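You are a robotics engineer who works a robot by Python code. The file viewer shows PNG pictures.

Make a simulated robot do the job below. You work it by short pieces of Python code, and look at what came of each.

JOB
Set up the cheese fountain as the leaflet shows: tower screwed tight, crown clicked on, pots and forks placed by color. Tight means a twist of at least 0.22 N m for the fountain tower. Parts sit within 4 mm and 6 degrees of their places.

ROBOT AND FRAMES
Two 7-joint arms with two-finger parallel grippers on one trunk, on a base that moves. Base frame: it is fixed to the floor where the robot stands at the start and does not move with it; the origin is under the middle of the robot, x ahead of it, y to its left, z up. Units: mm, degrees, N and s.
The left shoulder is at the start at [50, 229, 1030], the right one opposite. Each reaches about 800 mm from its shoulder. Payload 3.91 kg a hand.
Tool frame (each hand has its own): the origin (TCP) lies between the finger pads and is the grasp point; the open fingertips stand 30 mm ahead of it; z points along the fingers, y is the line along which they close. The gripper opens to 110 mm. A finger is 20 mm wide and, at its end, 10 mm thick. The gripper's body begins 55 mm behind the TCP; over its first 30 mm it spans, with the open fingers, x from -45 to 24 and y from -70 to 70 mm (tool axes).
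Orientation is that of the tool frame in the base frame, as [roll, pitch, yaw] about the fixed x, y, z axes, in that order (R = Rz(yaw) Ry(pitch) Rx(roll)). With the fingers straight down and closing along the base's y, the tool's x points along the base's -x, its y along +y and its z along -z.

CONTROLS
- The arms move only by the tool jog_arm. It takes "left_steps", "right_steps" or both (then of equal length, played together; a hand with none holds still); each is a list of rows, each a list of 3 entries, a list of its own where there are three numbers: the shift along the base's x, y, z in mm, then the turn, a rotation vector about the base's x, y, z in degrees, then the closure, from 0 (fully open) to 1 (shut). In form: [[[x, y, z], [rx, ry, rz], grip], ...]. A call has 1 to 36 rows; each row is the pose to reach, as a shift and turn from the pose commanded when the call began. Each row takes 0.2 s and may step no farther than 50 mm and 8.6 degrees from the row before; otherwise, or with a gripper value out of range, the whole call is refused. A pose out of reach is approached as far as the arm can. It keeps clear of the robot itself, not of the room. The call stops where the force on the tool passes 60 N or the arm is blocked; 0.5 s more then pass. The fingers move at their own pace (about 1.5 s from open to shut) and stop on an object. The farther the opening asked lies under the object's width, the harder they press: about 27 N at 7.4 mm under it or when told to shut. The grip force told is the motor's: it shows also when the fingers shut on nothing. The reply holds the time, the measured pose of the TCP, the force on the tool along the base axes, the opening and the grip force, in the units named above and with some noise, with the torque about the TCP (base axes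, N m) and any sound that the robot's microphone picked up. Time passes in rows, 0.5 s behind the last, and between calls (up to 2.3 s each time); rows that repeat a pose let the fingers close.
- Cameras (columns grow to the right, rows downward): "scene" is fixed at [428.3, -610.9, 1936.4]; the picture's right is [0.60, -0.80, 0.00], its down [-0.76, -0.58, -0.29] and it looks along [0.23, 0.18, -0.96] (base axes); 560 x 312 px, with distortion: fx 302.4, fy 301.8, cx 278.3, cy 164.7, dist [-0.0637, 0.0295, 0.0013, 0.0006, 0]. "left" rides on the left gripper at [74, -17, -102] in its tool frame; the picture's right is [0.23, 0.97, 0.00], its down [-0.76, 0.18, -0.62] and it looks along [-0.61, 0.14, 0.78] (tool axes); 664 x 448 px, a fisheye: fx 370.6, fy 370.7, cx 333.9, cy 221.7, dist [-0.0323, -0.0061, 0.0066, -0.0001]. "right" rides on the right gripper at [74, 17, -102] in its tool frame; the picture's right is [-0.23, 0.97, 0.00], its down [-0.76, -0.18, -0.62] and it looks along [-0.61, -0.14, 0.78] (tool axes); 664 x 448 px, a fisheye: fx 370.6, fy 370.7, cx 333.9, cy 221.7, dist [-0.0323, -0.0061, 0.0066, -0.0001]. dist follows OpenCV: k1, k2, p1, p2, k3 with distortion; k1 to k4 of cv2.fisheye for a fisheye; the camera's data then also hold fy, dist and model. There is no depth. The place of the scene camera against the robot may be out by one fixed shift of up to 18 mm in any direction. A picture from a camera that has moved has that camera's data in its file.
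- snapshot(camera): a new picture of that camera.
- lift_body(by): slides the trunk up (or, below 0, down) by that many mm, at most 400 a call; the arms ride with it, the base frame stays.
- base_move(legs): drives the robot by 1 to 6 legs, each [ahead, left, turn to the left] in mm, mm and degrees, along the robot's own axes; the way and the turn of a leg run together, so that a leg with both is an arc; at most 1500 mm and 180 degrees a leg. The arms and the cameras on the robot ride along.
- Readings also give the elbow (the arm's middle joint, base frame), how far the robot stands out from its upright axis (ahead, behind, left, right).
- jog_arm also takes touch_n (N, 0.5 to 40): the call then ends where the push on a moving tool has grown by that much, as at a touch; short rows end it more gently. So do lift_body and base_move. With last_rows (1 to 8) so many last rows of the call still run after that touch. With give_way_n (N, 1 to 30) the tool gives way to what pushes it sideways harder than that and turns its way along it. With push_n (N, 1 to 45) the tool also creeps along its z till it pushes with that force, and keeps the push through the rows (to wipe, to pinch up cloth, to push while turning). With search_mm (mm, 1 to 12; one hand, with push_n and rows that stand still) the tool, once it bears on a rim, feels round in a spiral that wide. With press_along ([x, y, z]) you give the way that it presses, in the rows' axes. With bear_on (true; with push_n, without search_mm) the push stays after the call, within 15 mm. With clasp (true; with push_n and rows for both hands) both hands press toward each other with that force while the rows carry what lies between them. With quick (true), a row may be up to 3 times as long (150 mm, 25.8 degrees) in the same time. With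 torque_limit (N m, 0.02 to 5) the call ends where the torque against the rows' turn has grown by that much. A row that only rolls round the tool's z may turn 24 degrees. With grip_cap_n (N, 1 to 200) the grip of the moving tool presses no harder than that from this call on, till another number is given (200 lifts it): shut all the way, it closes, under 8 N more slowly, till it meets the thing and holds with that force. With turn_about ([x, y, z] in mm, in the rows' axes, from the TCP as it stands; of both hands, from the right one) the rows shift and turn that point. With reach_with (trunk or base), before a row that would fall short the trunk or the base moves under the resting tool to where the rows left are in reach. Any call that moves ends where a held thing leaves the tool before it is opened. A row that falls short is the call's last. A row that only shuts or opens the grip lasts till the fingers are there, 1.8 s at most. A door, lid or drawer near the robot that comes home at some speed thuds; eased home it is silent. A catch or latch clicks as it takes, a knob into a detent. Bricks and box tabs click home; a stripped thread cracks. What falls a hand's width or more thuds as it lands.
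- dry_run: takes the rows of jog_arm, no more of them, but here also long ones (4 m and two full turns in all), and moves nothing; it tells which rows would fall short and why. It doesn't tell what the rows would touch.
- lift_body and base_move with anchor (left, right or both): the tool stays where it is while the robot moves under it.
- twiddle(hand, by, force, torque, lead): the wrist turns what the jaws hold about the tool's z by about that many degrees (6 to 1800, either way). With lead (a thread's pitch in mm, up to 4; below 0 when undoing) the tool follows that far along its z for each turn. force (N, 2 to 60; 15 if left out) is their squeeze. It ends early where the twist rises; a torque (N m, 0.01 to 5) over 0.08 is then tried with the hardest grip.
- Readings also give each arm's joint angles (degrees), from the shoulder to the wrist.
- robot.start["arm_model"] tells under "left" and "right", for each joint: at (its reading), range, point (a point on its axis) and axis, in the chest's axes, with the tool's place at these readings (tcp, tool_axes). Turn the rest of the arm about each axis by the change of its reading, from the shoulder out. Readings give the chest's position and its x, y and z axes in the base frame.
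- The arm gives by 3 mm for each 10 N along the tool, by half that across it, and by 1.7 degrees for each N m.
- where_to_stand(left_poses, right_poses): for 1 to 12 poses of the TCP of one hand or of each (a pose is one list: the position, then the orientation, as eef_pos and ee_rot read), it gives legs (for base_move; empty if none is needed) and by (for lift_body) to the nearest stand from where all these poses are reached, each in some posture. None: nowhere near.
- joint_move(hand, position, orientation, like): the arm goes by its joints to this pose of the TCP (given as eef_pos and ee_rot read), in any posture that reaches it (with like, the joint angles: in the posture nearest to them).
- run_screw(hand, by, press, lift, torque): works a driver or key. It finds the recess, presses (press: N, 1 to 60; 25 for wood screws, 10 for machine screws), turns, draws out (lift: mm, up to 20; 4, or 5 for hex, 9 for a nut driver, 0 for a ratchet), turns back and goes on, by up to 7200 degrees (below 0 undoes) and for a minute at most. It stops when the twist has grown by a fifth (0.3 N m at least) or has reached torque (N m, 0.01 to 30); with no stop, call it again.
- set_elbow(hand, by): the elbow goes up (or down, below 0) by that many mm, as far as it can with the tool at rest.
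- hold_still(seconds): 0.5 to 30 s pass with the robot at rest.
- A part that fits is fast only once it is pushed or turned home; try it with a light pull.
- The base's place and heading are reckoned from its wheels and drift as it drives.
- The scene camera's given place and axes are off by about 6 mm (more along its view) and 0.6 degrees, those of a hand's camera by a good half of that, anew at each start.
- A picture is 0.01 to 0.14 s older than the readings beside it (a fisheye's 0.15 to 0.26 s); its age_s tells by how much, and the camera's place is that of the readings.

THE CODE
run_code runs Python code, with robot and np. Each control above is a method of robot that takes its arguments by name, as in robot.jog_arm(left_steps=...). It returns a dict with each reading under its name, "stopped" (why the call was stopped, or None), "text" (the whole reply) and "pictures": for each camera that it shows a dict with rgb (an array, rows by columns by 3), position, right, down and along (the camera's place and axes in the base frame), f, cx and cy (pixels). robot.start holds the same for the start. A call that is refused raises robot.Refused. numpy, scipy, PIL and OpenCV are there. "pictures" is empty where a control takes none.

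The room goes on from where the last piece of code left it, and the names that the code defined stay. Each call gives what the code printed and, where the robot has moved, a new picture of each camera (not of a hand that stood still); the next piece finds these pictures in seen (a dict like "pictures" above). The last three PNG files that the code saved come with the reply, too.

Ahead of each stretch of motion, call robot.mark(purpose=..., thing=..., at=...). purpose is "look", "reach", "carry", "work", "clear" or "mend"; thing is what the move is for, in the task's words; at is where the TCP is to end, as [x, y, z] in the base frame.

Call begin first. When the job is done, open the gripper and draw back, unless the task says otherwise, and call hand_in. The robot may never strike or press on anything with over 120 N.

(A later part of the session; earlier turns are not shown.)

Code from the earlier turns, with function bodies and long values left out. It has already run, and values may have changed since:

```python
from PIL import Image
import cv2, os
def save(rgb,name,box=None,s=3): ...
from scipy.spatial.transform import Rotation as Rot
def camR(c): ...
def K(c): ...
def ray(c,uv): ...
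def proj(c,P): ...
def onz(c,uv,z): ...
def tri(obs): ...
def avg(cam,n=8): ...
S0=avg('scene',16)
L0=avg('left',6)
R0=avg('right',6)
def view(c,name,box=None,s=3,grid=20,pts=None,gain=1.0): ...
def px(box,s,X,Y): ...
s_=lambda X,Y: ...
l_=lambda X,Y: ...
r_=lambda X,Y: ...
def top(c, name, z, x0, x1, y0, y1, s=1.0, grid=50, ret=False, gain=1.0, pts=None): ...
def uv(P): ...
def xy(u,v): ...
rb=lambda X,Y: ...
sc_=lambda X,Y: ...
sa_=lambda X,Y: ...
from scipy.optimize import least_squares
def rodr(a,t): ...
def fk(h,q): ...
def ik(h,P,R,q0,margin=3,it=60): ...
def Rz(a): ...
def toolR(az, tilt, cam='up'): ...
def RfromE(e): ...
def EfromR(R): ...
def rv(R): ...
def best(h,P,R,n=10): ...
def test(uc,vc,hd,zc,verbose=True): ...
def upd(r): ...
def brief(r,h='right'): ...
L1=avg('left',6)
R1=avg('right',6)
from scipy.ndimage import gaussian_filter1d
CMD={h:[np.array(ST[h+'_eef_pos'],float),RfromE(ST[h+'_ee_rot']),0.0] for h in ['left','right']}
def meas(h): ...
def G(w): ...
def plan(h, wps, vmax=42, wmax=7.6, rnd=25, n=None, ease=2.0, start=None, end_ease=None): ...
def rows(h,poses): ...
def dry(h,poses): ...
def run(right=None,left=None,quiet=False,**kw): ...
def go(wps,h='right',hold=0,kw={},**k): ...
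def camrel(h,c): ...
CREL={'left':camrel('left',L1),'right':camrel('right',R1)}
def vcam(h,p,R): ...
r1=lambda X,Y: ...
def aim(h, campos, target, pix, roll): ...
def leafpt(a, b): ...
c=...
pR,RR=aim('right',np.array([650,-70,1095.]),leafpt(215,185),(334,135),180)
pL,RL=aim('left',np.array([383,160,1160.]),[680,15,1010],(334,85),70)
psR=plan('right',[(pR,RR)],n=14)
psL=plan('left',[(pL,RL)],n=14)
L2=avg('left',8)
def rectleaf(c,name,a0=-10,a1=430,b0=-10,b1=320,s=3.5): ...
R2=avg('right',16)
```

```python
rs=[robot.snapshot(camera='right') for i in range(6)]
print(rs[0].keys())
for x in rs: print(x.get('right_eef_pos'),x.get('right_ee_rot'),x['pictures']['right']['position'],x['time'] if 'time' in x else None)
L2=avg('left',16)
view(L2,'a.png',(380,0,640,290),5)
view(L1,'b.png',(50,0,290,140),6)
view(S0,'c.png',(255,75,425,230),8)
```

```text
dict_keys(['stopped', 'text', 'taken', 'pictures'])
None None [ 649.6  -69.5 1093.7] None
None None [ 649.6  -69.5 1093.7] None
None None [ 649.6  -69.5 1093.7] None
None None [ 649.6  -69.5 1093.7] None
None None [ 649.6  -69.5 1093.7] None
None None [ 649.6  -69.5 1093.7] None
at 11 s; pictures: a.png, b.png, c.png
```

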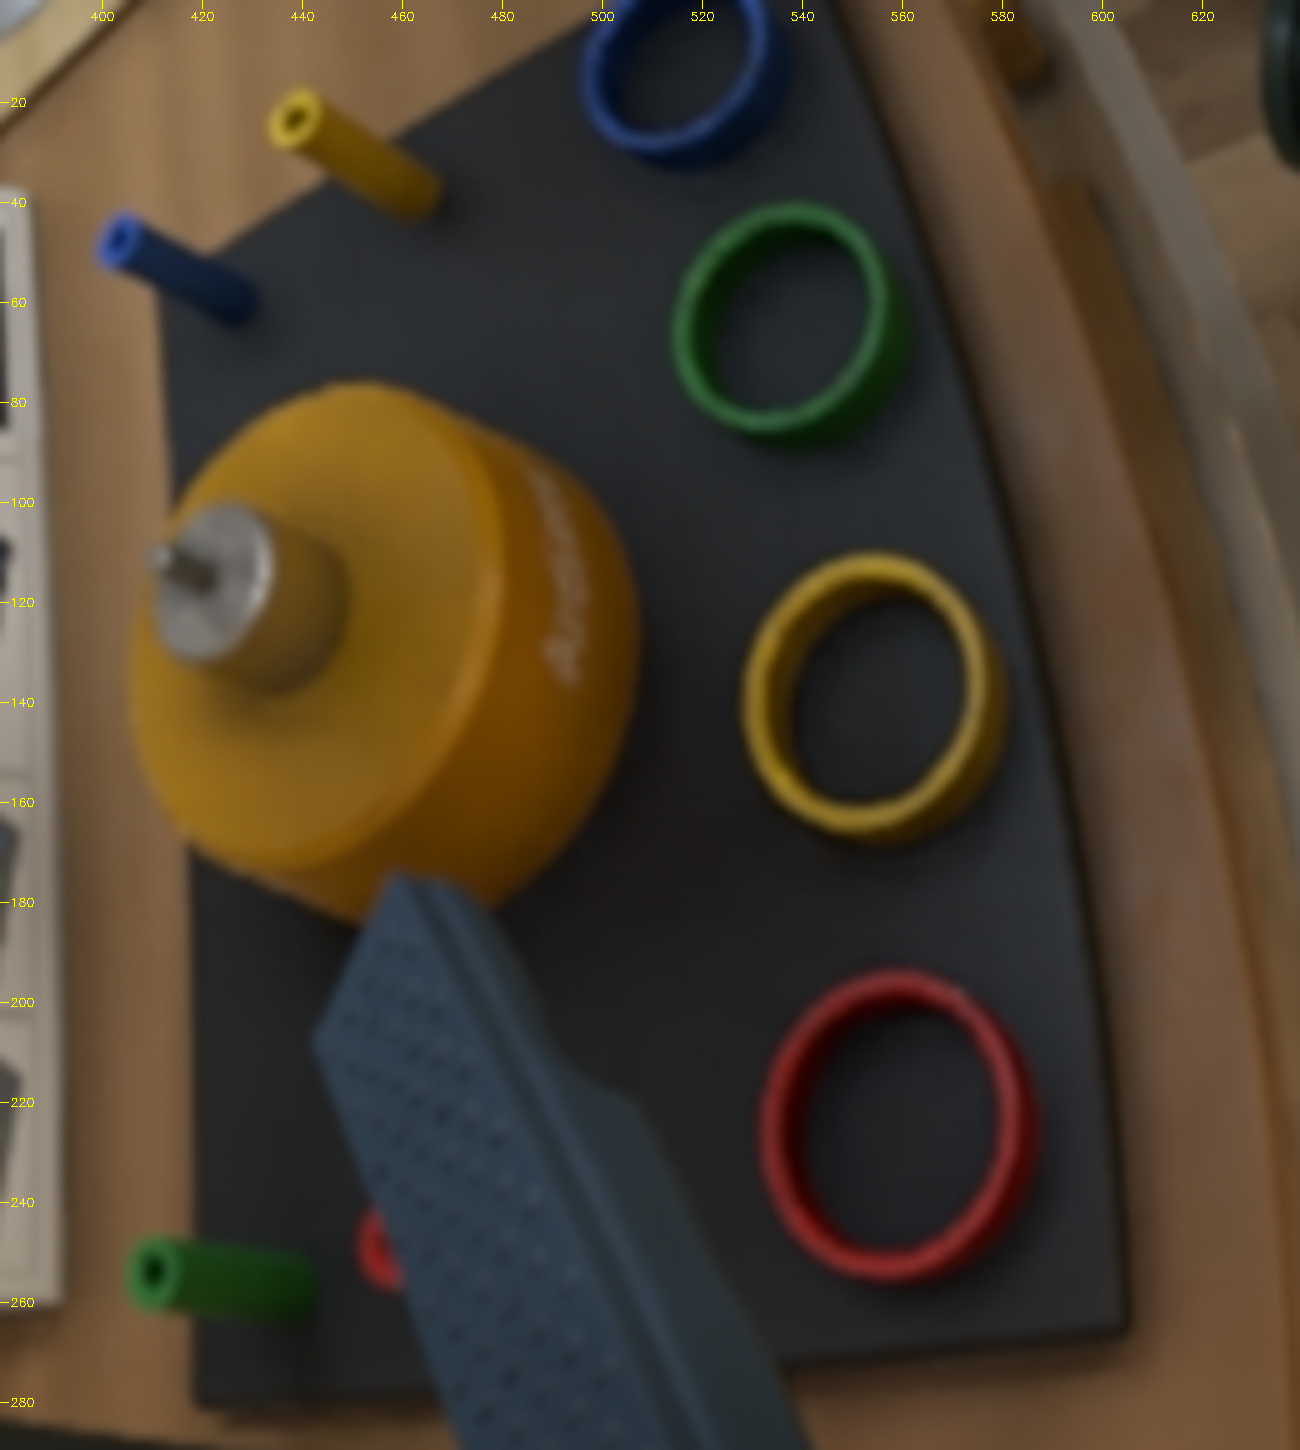

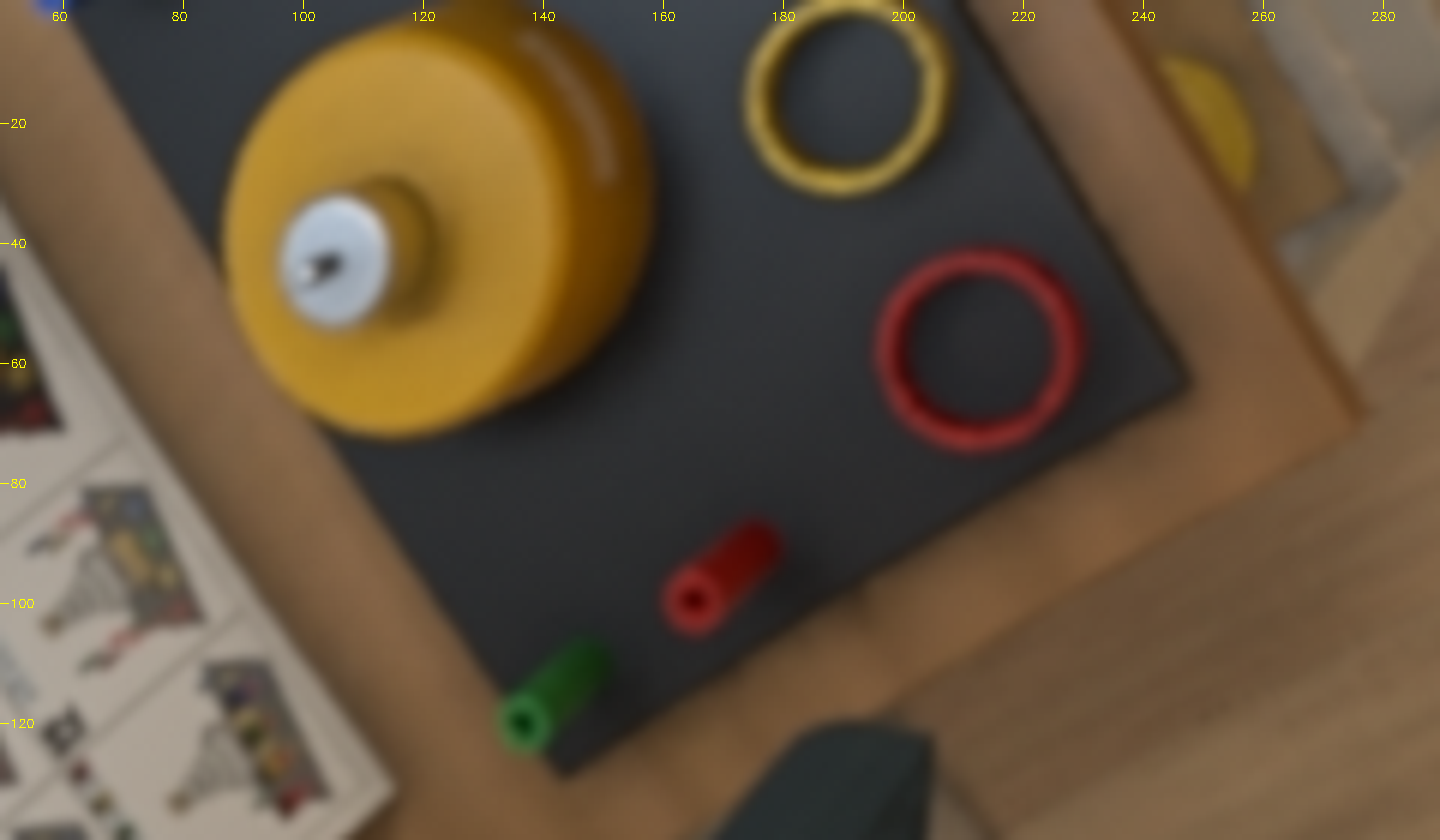

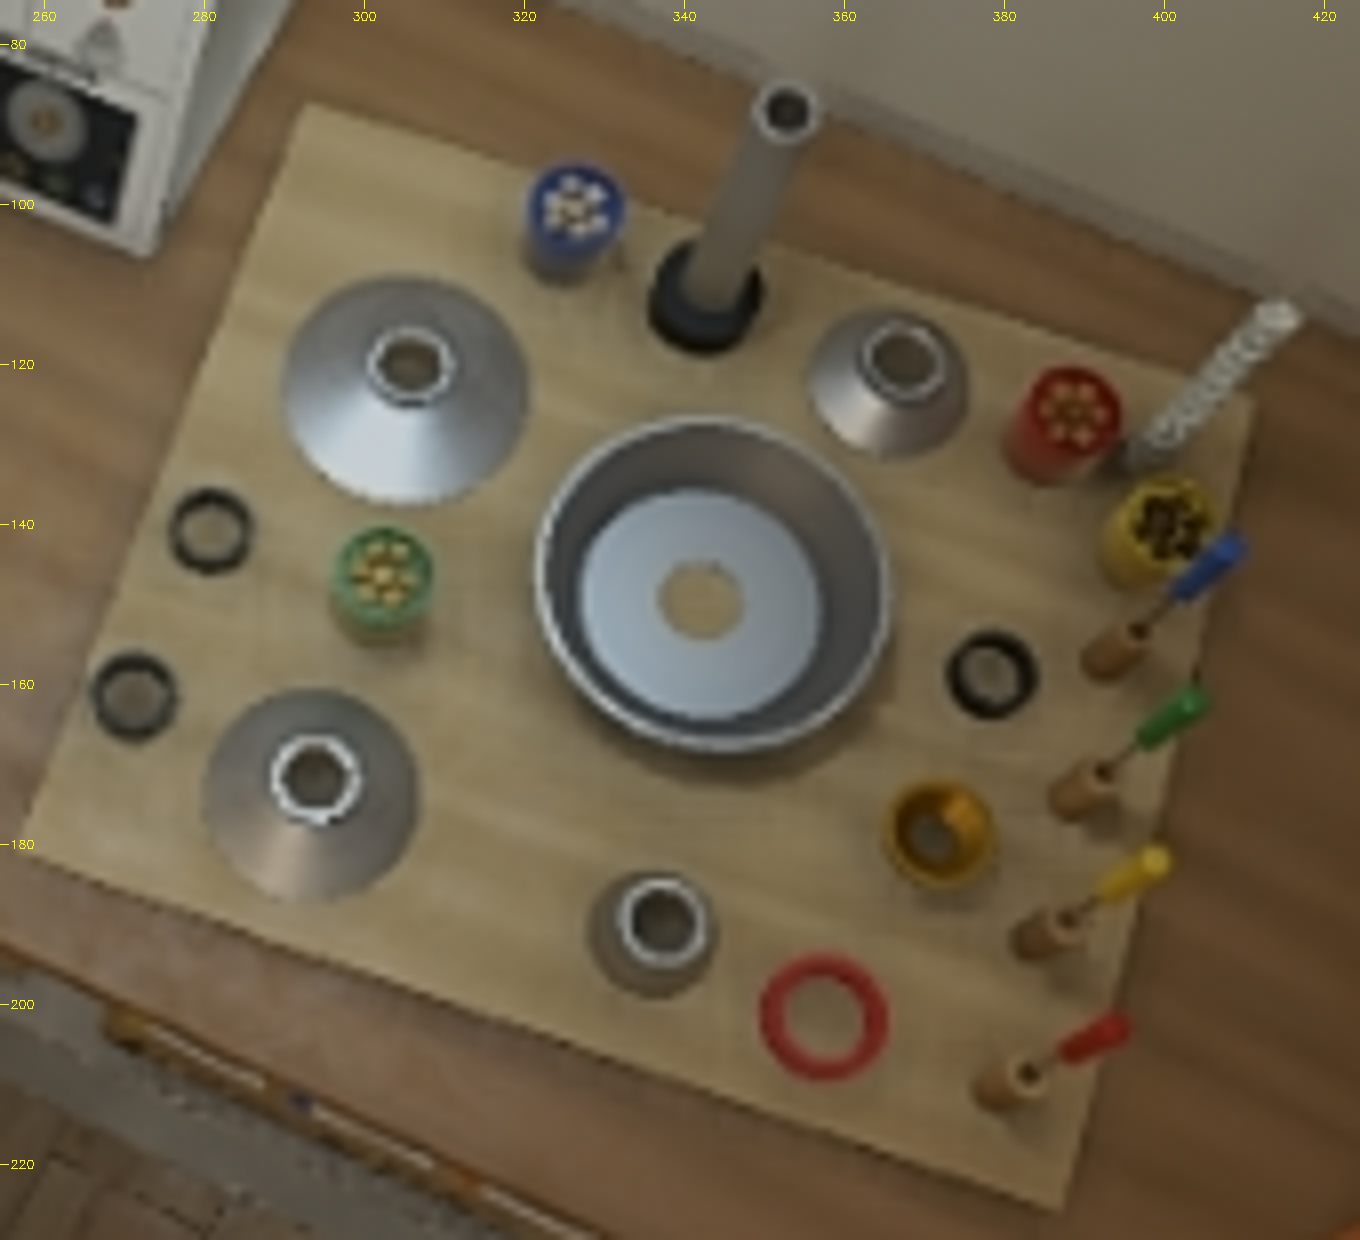

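```python
from scipy.ndimage import map_coordinates
def chan(c,w):
    a=c['rgb'].astype(float)
    if w is None or (isinstance(w,str) and w=='all'): return a
    return (a@np.array(w,float))[...,None]
def circ(c,cen,r,mode='edge',w=None,span=4,arcs=None,fixr=False,it=3,N=72,sg=None):
    # horizontal circle at height cen[2]; mode edge (any), in (brighter inside), out, ridge, dark
    A=chan(c,w);cen=np.array(cen,float)
    th=np.radians(np.arange(N)*360/N)
    if arcs is not None:
        th=np.radians(np.concatenate([np.arange(a,b,360/N) for a,b in arcs]))
    d=np.c_[np.cos(th),np.sin(th),0*th]
    mmpp=np.linalg.norm(cen-c['position'])/c['f']
    for k in range(it):
        s=np.linspace(-span,span,61)*(1 if k==0 else 0.7);ds=s[1]-s[0]
        ext=np.r_[s[0]-ds*np.arange(15,0,-1),s,s[-1]+ds*np.arange(1,16)]
        P=cen+d[:,None,:]*(r+ext)[None,:,None]
        m=proj(c,P.reshape(-1,3))
        I=np.stack([map_coordinates(A[...,j],[m[:,1],m[:,0]],order=3,mode='nearest').reshape(len(th),-1) for j in range(A.shape[2])],-1)
        sig=max((0.5*mmpp if sg is None else sg)/ds,0.7)
        if mode in('ridge','dark'):
            S=gaussian_filter1d(I.mean(-1),sig,axis=1)*(1 if mode=='ridge' else -1)
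        else:
            D=gaussian_filter1d(I,sig,axis=1,order=1)
            S=np.linalg.norm(D,axis=-1) if mode=='edge' else D.mean(-1)*(-1 if mode=='in' else 1)
        S=S[:,15:-15];j=S.argmax(1);ok=(j>0)&(j<60)
        Q=cen+d*(r+s[j])[:,None];mq=proj(c,Q);ok&=(mq[:,0]>1)&(mq[:,1]>1)&(mq[:,0]<A.shape[1]-2)&(mq[:,1]<A.shape[0]-2)
        Q=Q[ok]
        f=lambda x:np.hypot(Q[:,0]-x[0],Q[:,1]-x[1])-(r if fixr else x[2])
        o=least_squares(f,[cen[0],cen[1],r],loss='cauchy',f_scale=0.3*mmpp)
        cen[:2]=o.x[:2]
        if not fixr:r=o.x[2]
    return dict(cen=cen,r=r,uv=proj(c,cen),res=float(np.median(np.abs(o.fun))),n=len(Q),pts=proj(c,Q))
def cpts(cen,r,N=48):
    th=np.arange(N)*2*np.pi/N;return np.array(cen,float)+r*np.c_[np.cos(th),np.sin(th),0*th]
IM={'S0':('scene',0,S0),'L0':('left',0,L0),'R0':('right',0,R0),'L1':('left',1,L1),'R1':('right',1,R1),'L2':('left',1,L2),'R2':('right',1,R2)}
OBS={}
def ob(name,im,uvp,sd=0.4): OBS[(name,im)]=(np.array(uvp,float),sd)
l2=lambda X,Y:px((380,0),5,X,Y); l1=lambda X,Y:px((50,0),6,X,Y); s2=lambda X,Y:px((255,75),8,X,Y); r1c=lambda X,Y:px((0,0),6,X,Y)
rings={'rring':{'S0':s_(156,848),'L0':l_(1167,234),'R0':r_(980,326),'R1':r1(1193,572),'L1':l1(980,350),'L2':l2(890,1125)},
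'yring':{'S0':s_(274,920),'L0':l_(879,221),'R1':r1(1076,446),'L1':l1(846,93),'L2':l2(866,695)},
'gring':{'S0':s_(409,987),'L0':l_(608,243),'R0':r_(540,463),'R1':r1(916,311),'L2':l2(782,318)},
'bring':{'S0':s_(549,1043),'L0':l_(399,292),'R0':r_(311,555),'R1':r1(734,191),'L2':l2(675,55)}}
W={'rring':[1,0,0],'yring':[.6,.4,0],'gring':[0,1,0],'bring':[0,0,1]}
for n,o in rings.items():
    for im,p in o.items():
        c=IM[im][2];f=circ(c,onz(c,p,815),28,'ridge',W[n],span=6);print(n,im,f['cen'],round(f['r'],2),round(f['res'],2),f['n']);ob(n,im,f['uv'],0.3)
for n,o in {'yh':{'S0':s_(650,881),'L0':l_(367,595),'R1':r1(543,388),'L2':l2(296,119)},'bh':{'S0':s_(717,772),'L0':l_(420,771),'R1':r1(437,523),'L2':l2(119,239)},
 'rh':{'S0':s_(206,669),'L0':l_(1201,585),'R1':r1(1080,771),'L1':l1(694,599)},'gh':{'S0':s_(277,571),'L0':l_(1201,789),'R1':r1(966,869),'L1':l1(524,722),'L2':l2(153,1271)},
 'hub':{'S0':s_(427,722),'R1':r1(811,662),'L1':l1(335,260),'L2':l2(212,581)},'pin':{'R1':r1(813,682),'L1':l1(303,272),'L2':l2(161,556)},
 'basinhole':{'S0':s2(702,601),'R1':r1c(387,270)},'bigtop':{'S0':s2(411,363),'R1':r1c(709,653)},'smalltop':{'S0':s2(903,359),'R1':r1c(171,638)},
 'towertop':{'S0':s2(787,110),'R1':r1c(74,1018)},'gpot':{'S0':s2(384,574),'R1':r1c(717,293)},'bpot':{'S0':s2(576,208),'R1':r1c(500,884),'R2':(39,87)},
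 'bcorner':{'S0':s2(306,101),'R1':r1c(918,1087)},'sp2':{'S0':s2(212,529),'R1':r1c(1019,399)},'sp1':{'S0':s2(135,695),'R1':r1c(1164,110)},
 'tc1':{'S0':s_(583,1148),'L0':l_(317,189),'R0':r_(157,476),'R1':r1(718,38)},'tc2':{'S0':s_(68,888),'L0':l_(1314,97),'R0':r_(1048,181),'L1':l1(1188,382),'L2':l2(1122,1325)},
 }.items():
    for im,p in o.items(): ob(n,im,p,0.7 if n.startswith(('tc','bc','sp','pin')) else 0.4)
CAL={'scene':np.zeros(6),'left':np.zeros(6),'right':np.zeros(6),'stand0':np.zeros(3)}
def cor(c,cam,stand=1,cal=None,extra=None):
    cal=CAL if cal is None else cal
    x=cal[cam] if extra is None else cal[cam]+extra
    A=camR(c);p=c['position']+A.T@x[:3];A=Rot.from_rotvec(np.radians(x[3:])).as_matrix()@A
    if stand==0 and cam!='scene':
        Q=Rz(cal['stand0'][2]);p=Q@p+np.r_[cal['stand0'][:2],0];A=A@Q.T
    o=dict(c);o['position']=p;o['right'],o['down'],o['along']=A;return o
PT={};ZEQ=[['rring','yring','gring','bring'],['yh','bh','rh','gh'],['tc1','tc2'],['sp1','sp2'],['gpot','bpot']]
XYEQ=[['hub','pin']];PRI={};EXTRA={}
def BA(verbose=True):
    names=sorted({k[0] for k in OBS});ims=sorted({k[1] for k in OBS if IM[k[1]][0]!='scene'})
    for n in names:
        if n not in PT: PT[n]=tri([(cor(IM[i][2],IM[i][0],IM[i][1]),v[0]) for (m,i),v in OBS.items() if m==n])[0]
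    x0=np.r_[CAL['scene'],CAL['left'],CAL['right'],CAL['stand0'],np.concatenate([EXTRA.get(i,np.zeros(6)) for i in ims]),np.concatenate([PT[n] for n in names])]
    byim={}
    for (n,i),v in OBS.items(): byim.setdefault(i,[]).append((names.index(n),v[0],v[1]))
    def un(x):
        cal={'scene':x[:6],'left':x[6:12],'right':x[12:18],'stand0':x[18:21]};E=x[21:21+6*len(ims)].reshape(-1,6);return cal,E,x[21+6*len(ims):].reshape(-1,3)
    def f(x,rep=False):
        cal,E,P=un(x);res=[]
        for i,l in byim.items():
            c=cor(IM[i][2],IM[i][0],IM[i][1],cal,E[ims.index(i)] if i in ims else None)
            e=proj(c,P[[a[0] for a in l]])-np.array([a[1] for a in l])
            if rep: print(i,'rms %.2f'%np.sqrt((e**2).mean()),[(names[a[0]],b.round(1).tolist()) for a,b in zip(l,e) if np.abs(b).max()>0.9])
            e=e/np.array([a[2] for a in l])[:,None];e=np.sign(e)*np.sqrt(8*(np.sqrt(1+e*e/4)-1))
            res.append(e.ravel())
        res+=[cal['scene']/[12,12,12,.6,.6,.6],cal['left']/[2.5,2.5,3,.3,.3,.3],cal['right']/[2.5,2.5,3,.3,.3,.3],cal['stand0']/[8,8,.8],(E/[.5,.5,.5,.06,.06,.06]).ravel()]
        for g in ZEQ:
            z=np.array([P[names.index(n),2] for n in g if n in names]);res.append((z-z.mean())/0.15)
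        for a,b in XYEQ: res.append((P[names.index(a),:2]-P[names.index(b),:2])/0.1)
        for n,(p,sd) in PRI.items(): res.append((P[names.index(n)]-p)/sd)
        return np.concatenate(res)
    o=least_squares(f,x0);cal,E,P=un(o.x);CAL.update(cal)
    sd=np.sqrt(np.diag(np.linalg.inv(o.jac.T@o.jac)));cs,_,Ps=un(sd)
    for i,e in zip(ims,E): EXTRA[i]=e
    for n,p in zip(names,P): PT[n]=p
    if verbose:
        f(o.x,True)
        for k in cal: print(k,np.round(cal[k],2).tolist(),'+-',np.round(cs[k],2).tolist())
        for n,p,s in zip(names,P,Ps): print(n,p,s)
BA()
```

```text
rring S0 [540.2 126.9 815. ] 27.54 0.28 72
rring L0 [532.6 123.9 815. ] 27.65 0.14 72
rring R0 [532.8 137.6 815. ] 28.0 0.14 72
rring R1 [529.6 126.1 815. ] 27.4 0.25 72
rring L1 [540.4 125.6 815. ] 27.56 0.14 72
rring L2 [548.2 116.7 815. ] 28.31 0.14 72
yring S0 [548.7  37.9 815. ] 27.37 0.27 72
yring L0 [541.5  34.9 815. ] 27.69 0.12 72
yring R1 [538.9  37.1 815. ] 27.72 0.15 72
yring L1 [549.6  36.9 815. ] 27.59 0.13 63
yring L2 [558.   26.1 815. ] 28.15 0.14 72
gring S0 [565.8 -54.1 815. ] 27.35 0.16 72
gring L0 [558.7 -59.  815. ] 27.78 0.01 72
gring R0 [558.4 -49.1 815. ] 27.95 0.15 72
gring R1 [556.3 -56.7 815. ] 27.82 0.14 72
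gring L2 [576.6 -69.7 815. ] 28.34 0.14 72
bring S0 [ 588.6 -139.9  815. ] 27.23 0.29 72
bring L0 [ 581.5 -145.4  815. ] 27.58 0.13 72
bring R0 [ 581.  -136.9  815. ] 27.91 0.15 72
bring R1 [ 579.9 -143.8  815. ] 27.84 0.14 72
bring L2 [ 600.9 -158.3  815. ] 28.35 0.11 49
S0 rms 0.15 []
L0 rms 0.28 []
R0 rms 0.20 []
R1 rms 0.16 []
L1 rms 0.23 []
L2 rms 0.24 []
R2 rms 0.15 []
scene [0.52, 2.56, -6.61, -0.12, 0.09, 0.26] +- [6.55, 6.9, 5.06, 0.33, 0.3, 0.14]
left [0.89, 3.54, -7.95, -0.03, -0.16, -0.19] +- [1.28, 1.65, 1.35, 0.12, 0.13, 0.12]
right [0.11, 2.02, -0.83, 0.42, 0.25, 0.21] +- [1.74, 1.86, 1.33, 0.17, 0.14, 0.12]
stand0 [6.88, -5.82, 0.27] +- [1.35, 2.23, 0.12]
basinhole [ 906.6 -566.9  811.5] [3.1 3.5 5. ]
bcorner [1020.6 -237.4  805.3] [6.9 2.5 8.5]
bh [ 759.5 -126.9  863.5] [1.9 1.6 2. ]
bigtop [ 913.  -380.9  837.4] [3.3 2.4 4.9]
bpot [1028.  -399.9  855.1] [2.2 2.7 3.2]
bring [ 584.4 -143.5  827.3] [1.6 1.6 2. ]
gh [704.8 168.7 863.5] [2.  1.7 2. ]
gpot [ 807.2 -438.8  855.1] [1.5 2.6 3.2]
gring [561.3 -58.  827.3] [1.6 1.5 2. ]
hub [677.5  10.9 892.3] [1.8 1.5 1.9]
pin [677.5  10.9 908.3] [1.8 1.5 1.9]
rh [630.7 155.2 863.5] [1.8 1.7 2. ]
rring [534.7 122.6 827.3] [1.6 1.7 2. ]
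smalltop [1067.8 -576.3  836.3] [4.2 3.7 5.1]
sp1 [ 696.7 -372.8  818.1] [2.6 2.5 6.1]
sp2 [ 789.1 -350.5  818.1] [3.3 2.4 6.1]
tc1 [ 550.1 -192.9  810.3] [1.8 1.8 2.3]
tc2 [485.1 156.3 810.3] [1.7 1.8 2.3]
towertop [1043.9 -476.  1001.4] [3.6 2.9 3.4]
yh [ 685.3 -140.3  863.5] [1.8 1.6 2. ]
yring [543.9  34.7 827.3] [1.6 1.5 2. ]
at 11 s; pictures: none, as the robot has not moved
```

```python
def C(i): return cor(IM[i][2],IM[i][0],IM[i][1],extra=EXTRA.get(i))
def cm(ims,cen,r,*a,**k):
    out=[]
    for i in ims:
        f=circ(C(i),cen,r,*a,**k);print('  ',i,f['cen'],'r %.2f res %.2f n %d'%(f['r'],f['res'],f['n']));out.append((C(i),f['uv']))
    if len(out)>1: print('   tri',tri(out)[0])
    return out
print('hole');cm(['S0','R1'],[906.6,-567,809],21,span=5)
print('floor');cm(['S0','R1'],[906.6,-567,809],60,span=5)
print('rim');cm(['S0','R1'],[906.6,-567,845],84,'ridge',span=8)
print('hub');cm(['S0','R1','L1','L2'],PT['hub'],19,'in',[0,0,1],span=4)
print('housing');cm(['R1','L1','L2'],[677.5,11,864],60,'edge',span=5)
c=C('R1')
view(c,'a.png',(0,0,230,200),6,pts=np.r_[proj(c,cpts([906.6,-567,809],21)),proj(c,cpts([906.6,-567,809],60)),proj(c,cpts([906.6,-567,845],84))])
c=C('L2')
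view(c,'b.png',(390,60,520,200),8,pts=np.r_[proj(c,cpts(PT['hub'],19)),proj(c,cpts([677.5,11,864],19)),proj(c,cpts([677.5,11,864],60)),proj(c,cpts([677.5,11,810],63))])
```

```text
hole
   S0 [ 908.3 -566.   809. ] r 21.56 res 0.34 n 72
   R1 [ 907.8 -567.4  809. ] r 20.10 res 0.46 n 72
   tri [ 907.  -566.4  810.8]
floor
   S0 [ 907.  -566.1  809. ] r 60.17 res 0.34 n 72
   R1 [ 908.1 -566.8  809. ] r 60.59 res 1.45 n 69
   tri [ 906.7 -566.1  810.4]
rim
   S0 [ 906.6 -565.8  845. ] r 84.72 res 0.20 n 72
   R1 [ 909.1 -568.6  845. ] r 86.75 res 0.45 n 56
   tri [ 904.8 -565.9  850. ]
hub
   S0 [677.1   8.6 892.3] r 17.64 res 0.21 n 72
   R1 [678.1  11.4 892.3] r 19.07 res 0.46 n 72
   L1 [678.   11.  892.3] r 19.07 res 0.28 n 72
   L2 [678.1  11.1 892.3] r 19.94 res 0.38 n 69
   tri [678.1  10.7 891.7]
housing
   R1 [677.3  10.4 864. ] r 61.80 res 0.35 n 70
   L1 [676.6  11.1 864. ] r 61.81 res 0.24 n 72
   L2 [676.5  11.8 864. ] r 62.24 res 0.43 n 65
   tri [677.7  11.1 862.7]
at 11 s; pictures: a.png, b.png
```

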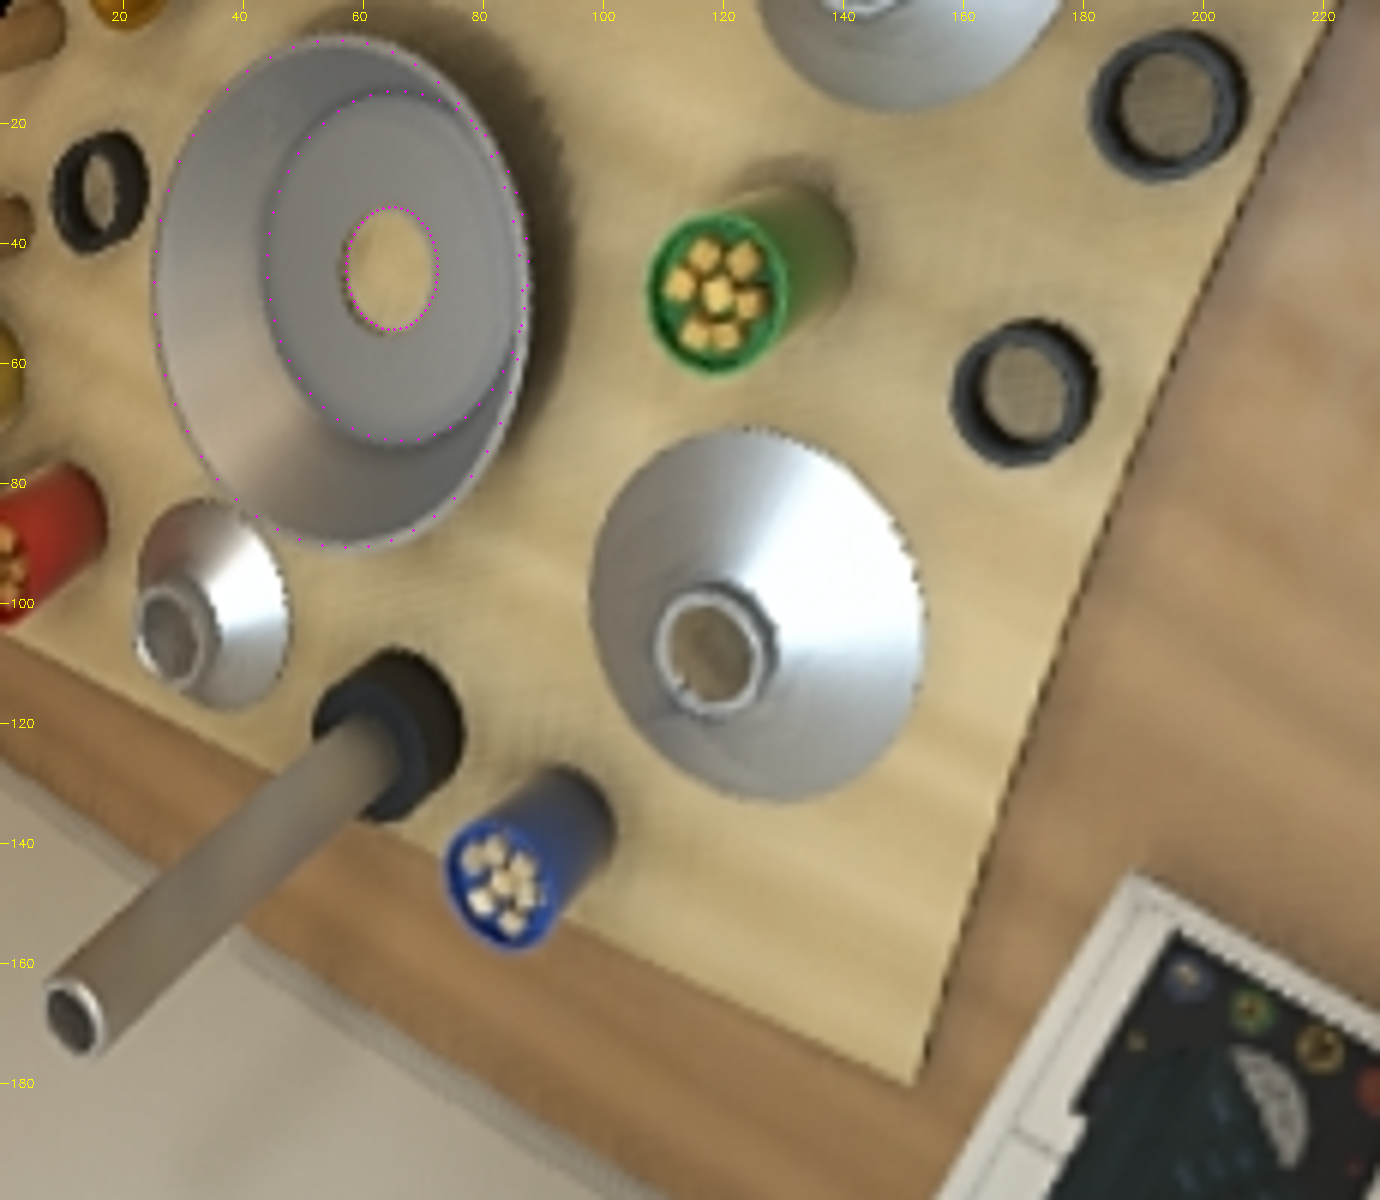

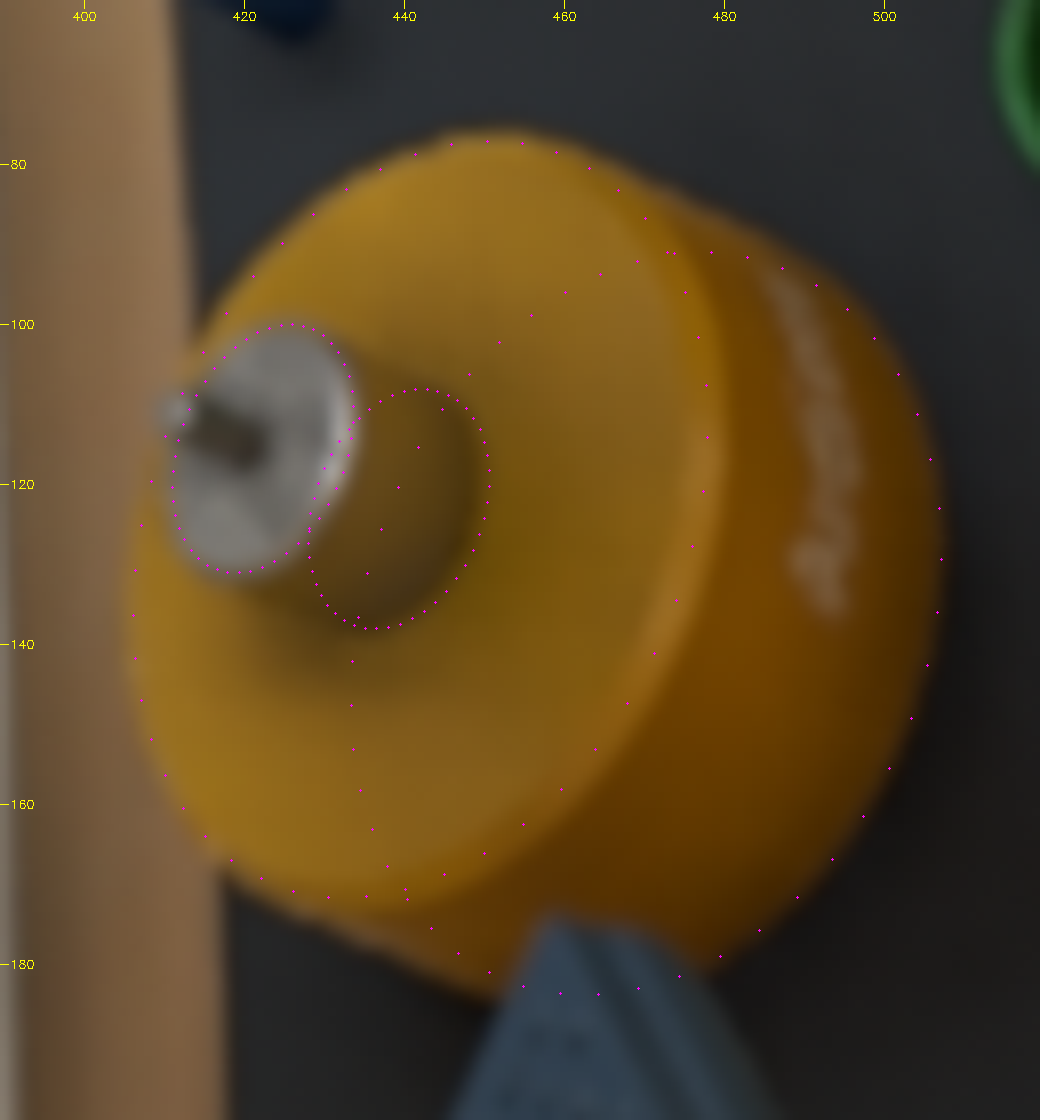

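```python
def sideR(az,tilt):
    R=toolR(az,tilt);return np.c_[-R[:,1],R[:,0],R[:,2]]
def dirv(a): return np.array([np.cos(np.radians(a)),np.sin(np.radians(a)),0])
BAS=np.array([906.6,-566.2,849.]);azb=0
Rb=sideR(azb,32);pb=BAS-84.5*dirv(azb)-3*Rb[:,2]
pre=pb-75*Rb[:,2]
ps=plan('right',[([770,-330,1050],sideR(40,20),G(70)),(pre,Rb,G(30))],rnd=60)
d=dry('right',ps)
if 'every row' in d['text']:
    robot.mark(purpose='reach',thing='basin',at=[float(x) for x in pb])
    r=run(right=ps)
    R3=avg('right',6);IM['R3']=('right',1,R3);view(R3,'a.png',(0,0,664,330),2.5)
```

```text
20 rows: every row is in reach
t 15.2 stop None pos [ 782.  -568.1  915.1] rot [148.   -0.2  90. ] F [-0.4 -0.3  0.1] T [-0.03, 0.01, 0.02] w 30.6 g 0.1
  q [  81.  147. -119.  134. -145.   46.  -16.] elbow [ 505. -759. 1225.] chest [ 237.1 -388.9 1197.8]
  > right joints allow a turn about the tool's z of: [180.0, -190.0]
  err [ 1.2 -1.9 -0. ] [ 0.2  0.  -0. ]
at 15 s; pictures: scene, right, a.png
```

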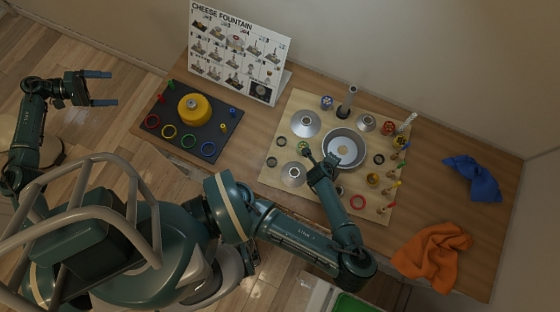

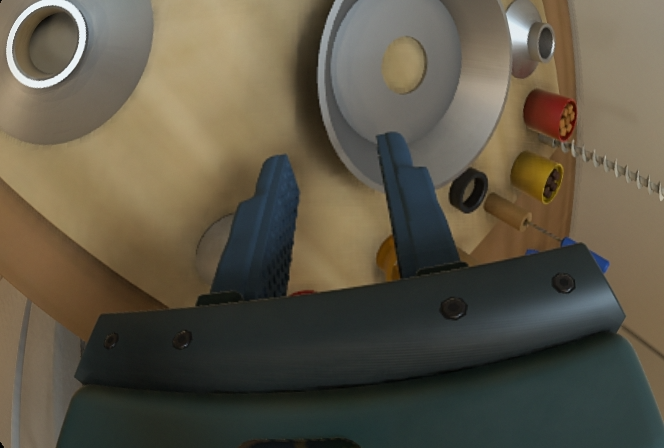

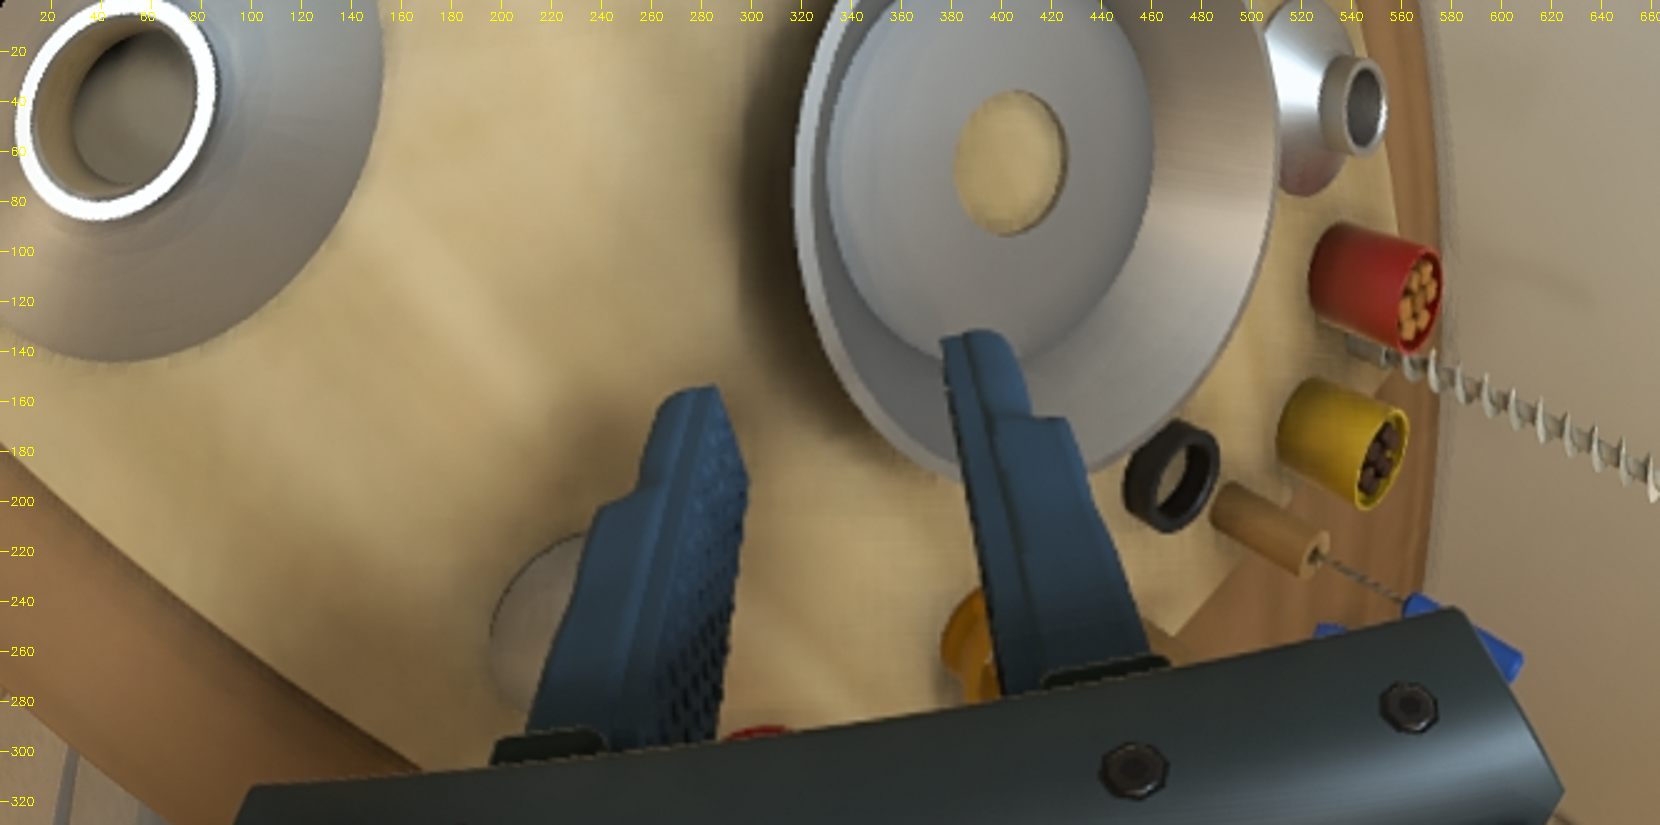

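```python
def tcp_of(c,h='right'):
    t=np.array([74,17 if h=='right' else -17,-102.]);R=camR(c).T@CREL[h][1];U_,_,Vt=np.linalg.svd(R);R=U_@Vt
    return c['position']-R@t,R
print(tcp_of(R3)[0],CMD['right'][0],meas('right')[0])
print('hole');cm(['R3'],[906.6,-567,809],21,span=5)
print('floor');cm(['R3'],[906.6,-567,809],60,span=5)
print('rim');cm(['R3'],[906.6,-567,849],86,'edge',span=3)
print('med');cm(['S0','R3'],onz(C('R3'),(46,42),838),18,'ridge',span=6)
def fingers(c,w,h='right',cc=None):
    p,R=tcp_of(c,h);pts=[]
    for s in(-1,1):
        for x in(-10,10):
            for z in (30,20,10,0,-10,-20): pts.append([x,s*w/2,z])
            pts.append([x,s*(w/2+10),30])
    return proj(cor(c,h) if cc is None else cc,p+np.array(pts)@R.T)
view(R3,'a.png',(200,110,470,300),6,pts=fingers(R3,30.6))
view(R1,'b.png',(100,100,600,330),3.3,pts=fingers(R1,110.1))
view(R3,'c.png',(430,0,664,290),5)
```

```text
[ 781.6 -567.4  913.6] [ 780.8 -566.2  915.1] [ 782.  -568.1  915.1]
hole
   R3 [ 904.2 -568.8  809. ] r 20.49 res 0.53 n 70
floor
   R3 [ 905.7 -569.4  809. ] r 61.37 res 0.14 n 55
rim
   R3 [ 905.5 -564.8  849. ] r 87.18 res 0.80 n 37
med
   S0 [ 709.6 -471.2  838. ] r 18.57 res 0.28 n 72
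   R3 [ 705.5 -472.4  838. ] r 17.59 res 0.22 n 72
   tri [ 707.3 -472.9  846.8]
at 15 s; pictures: a.png, b.png, c.png
```

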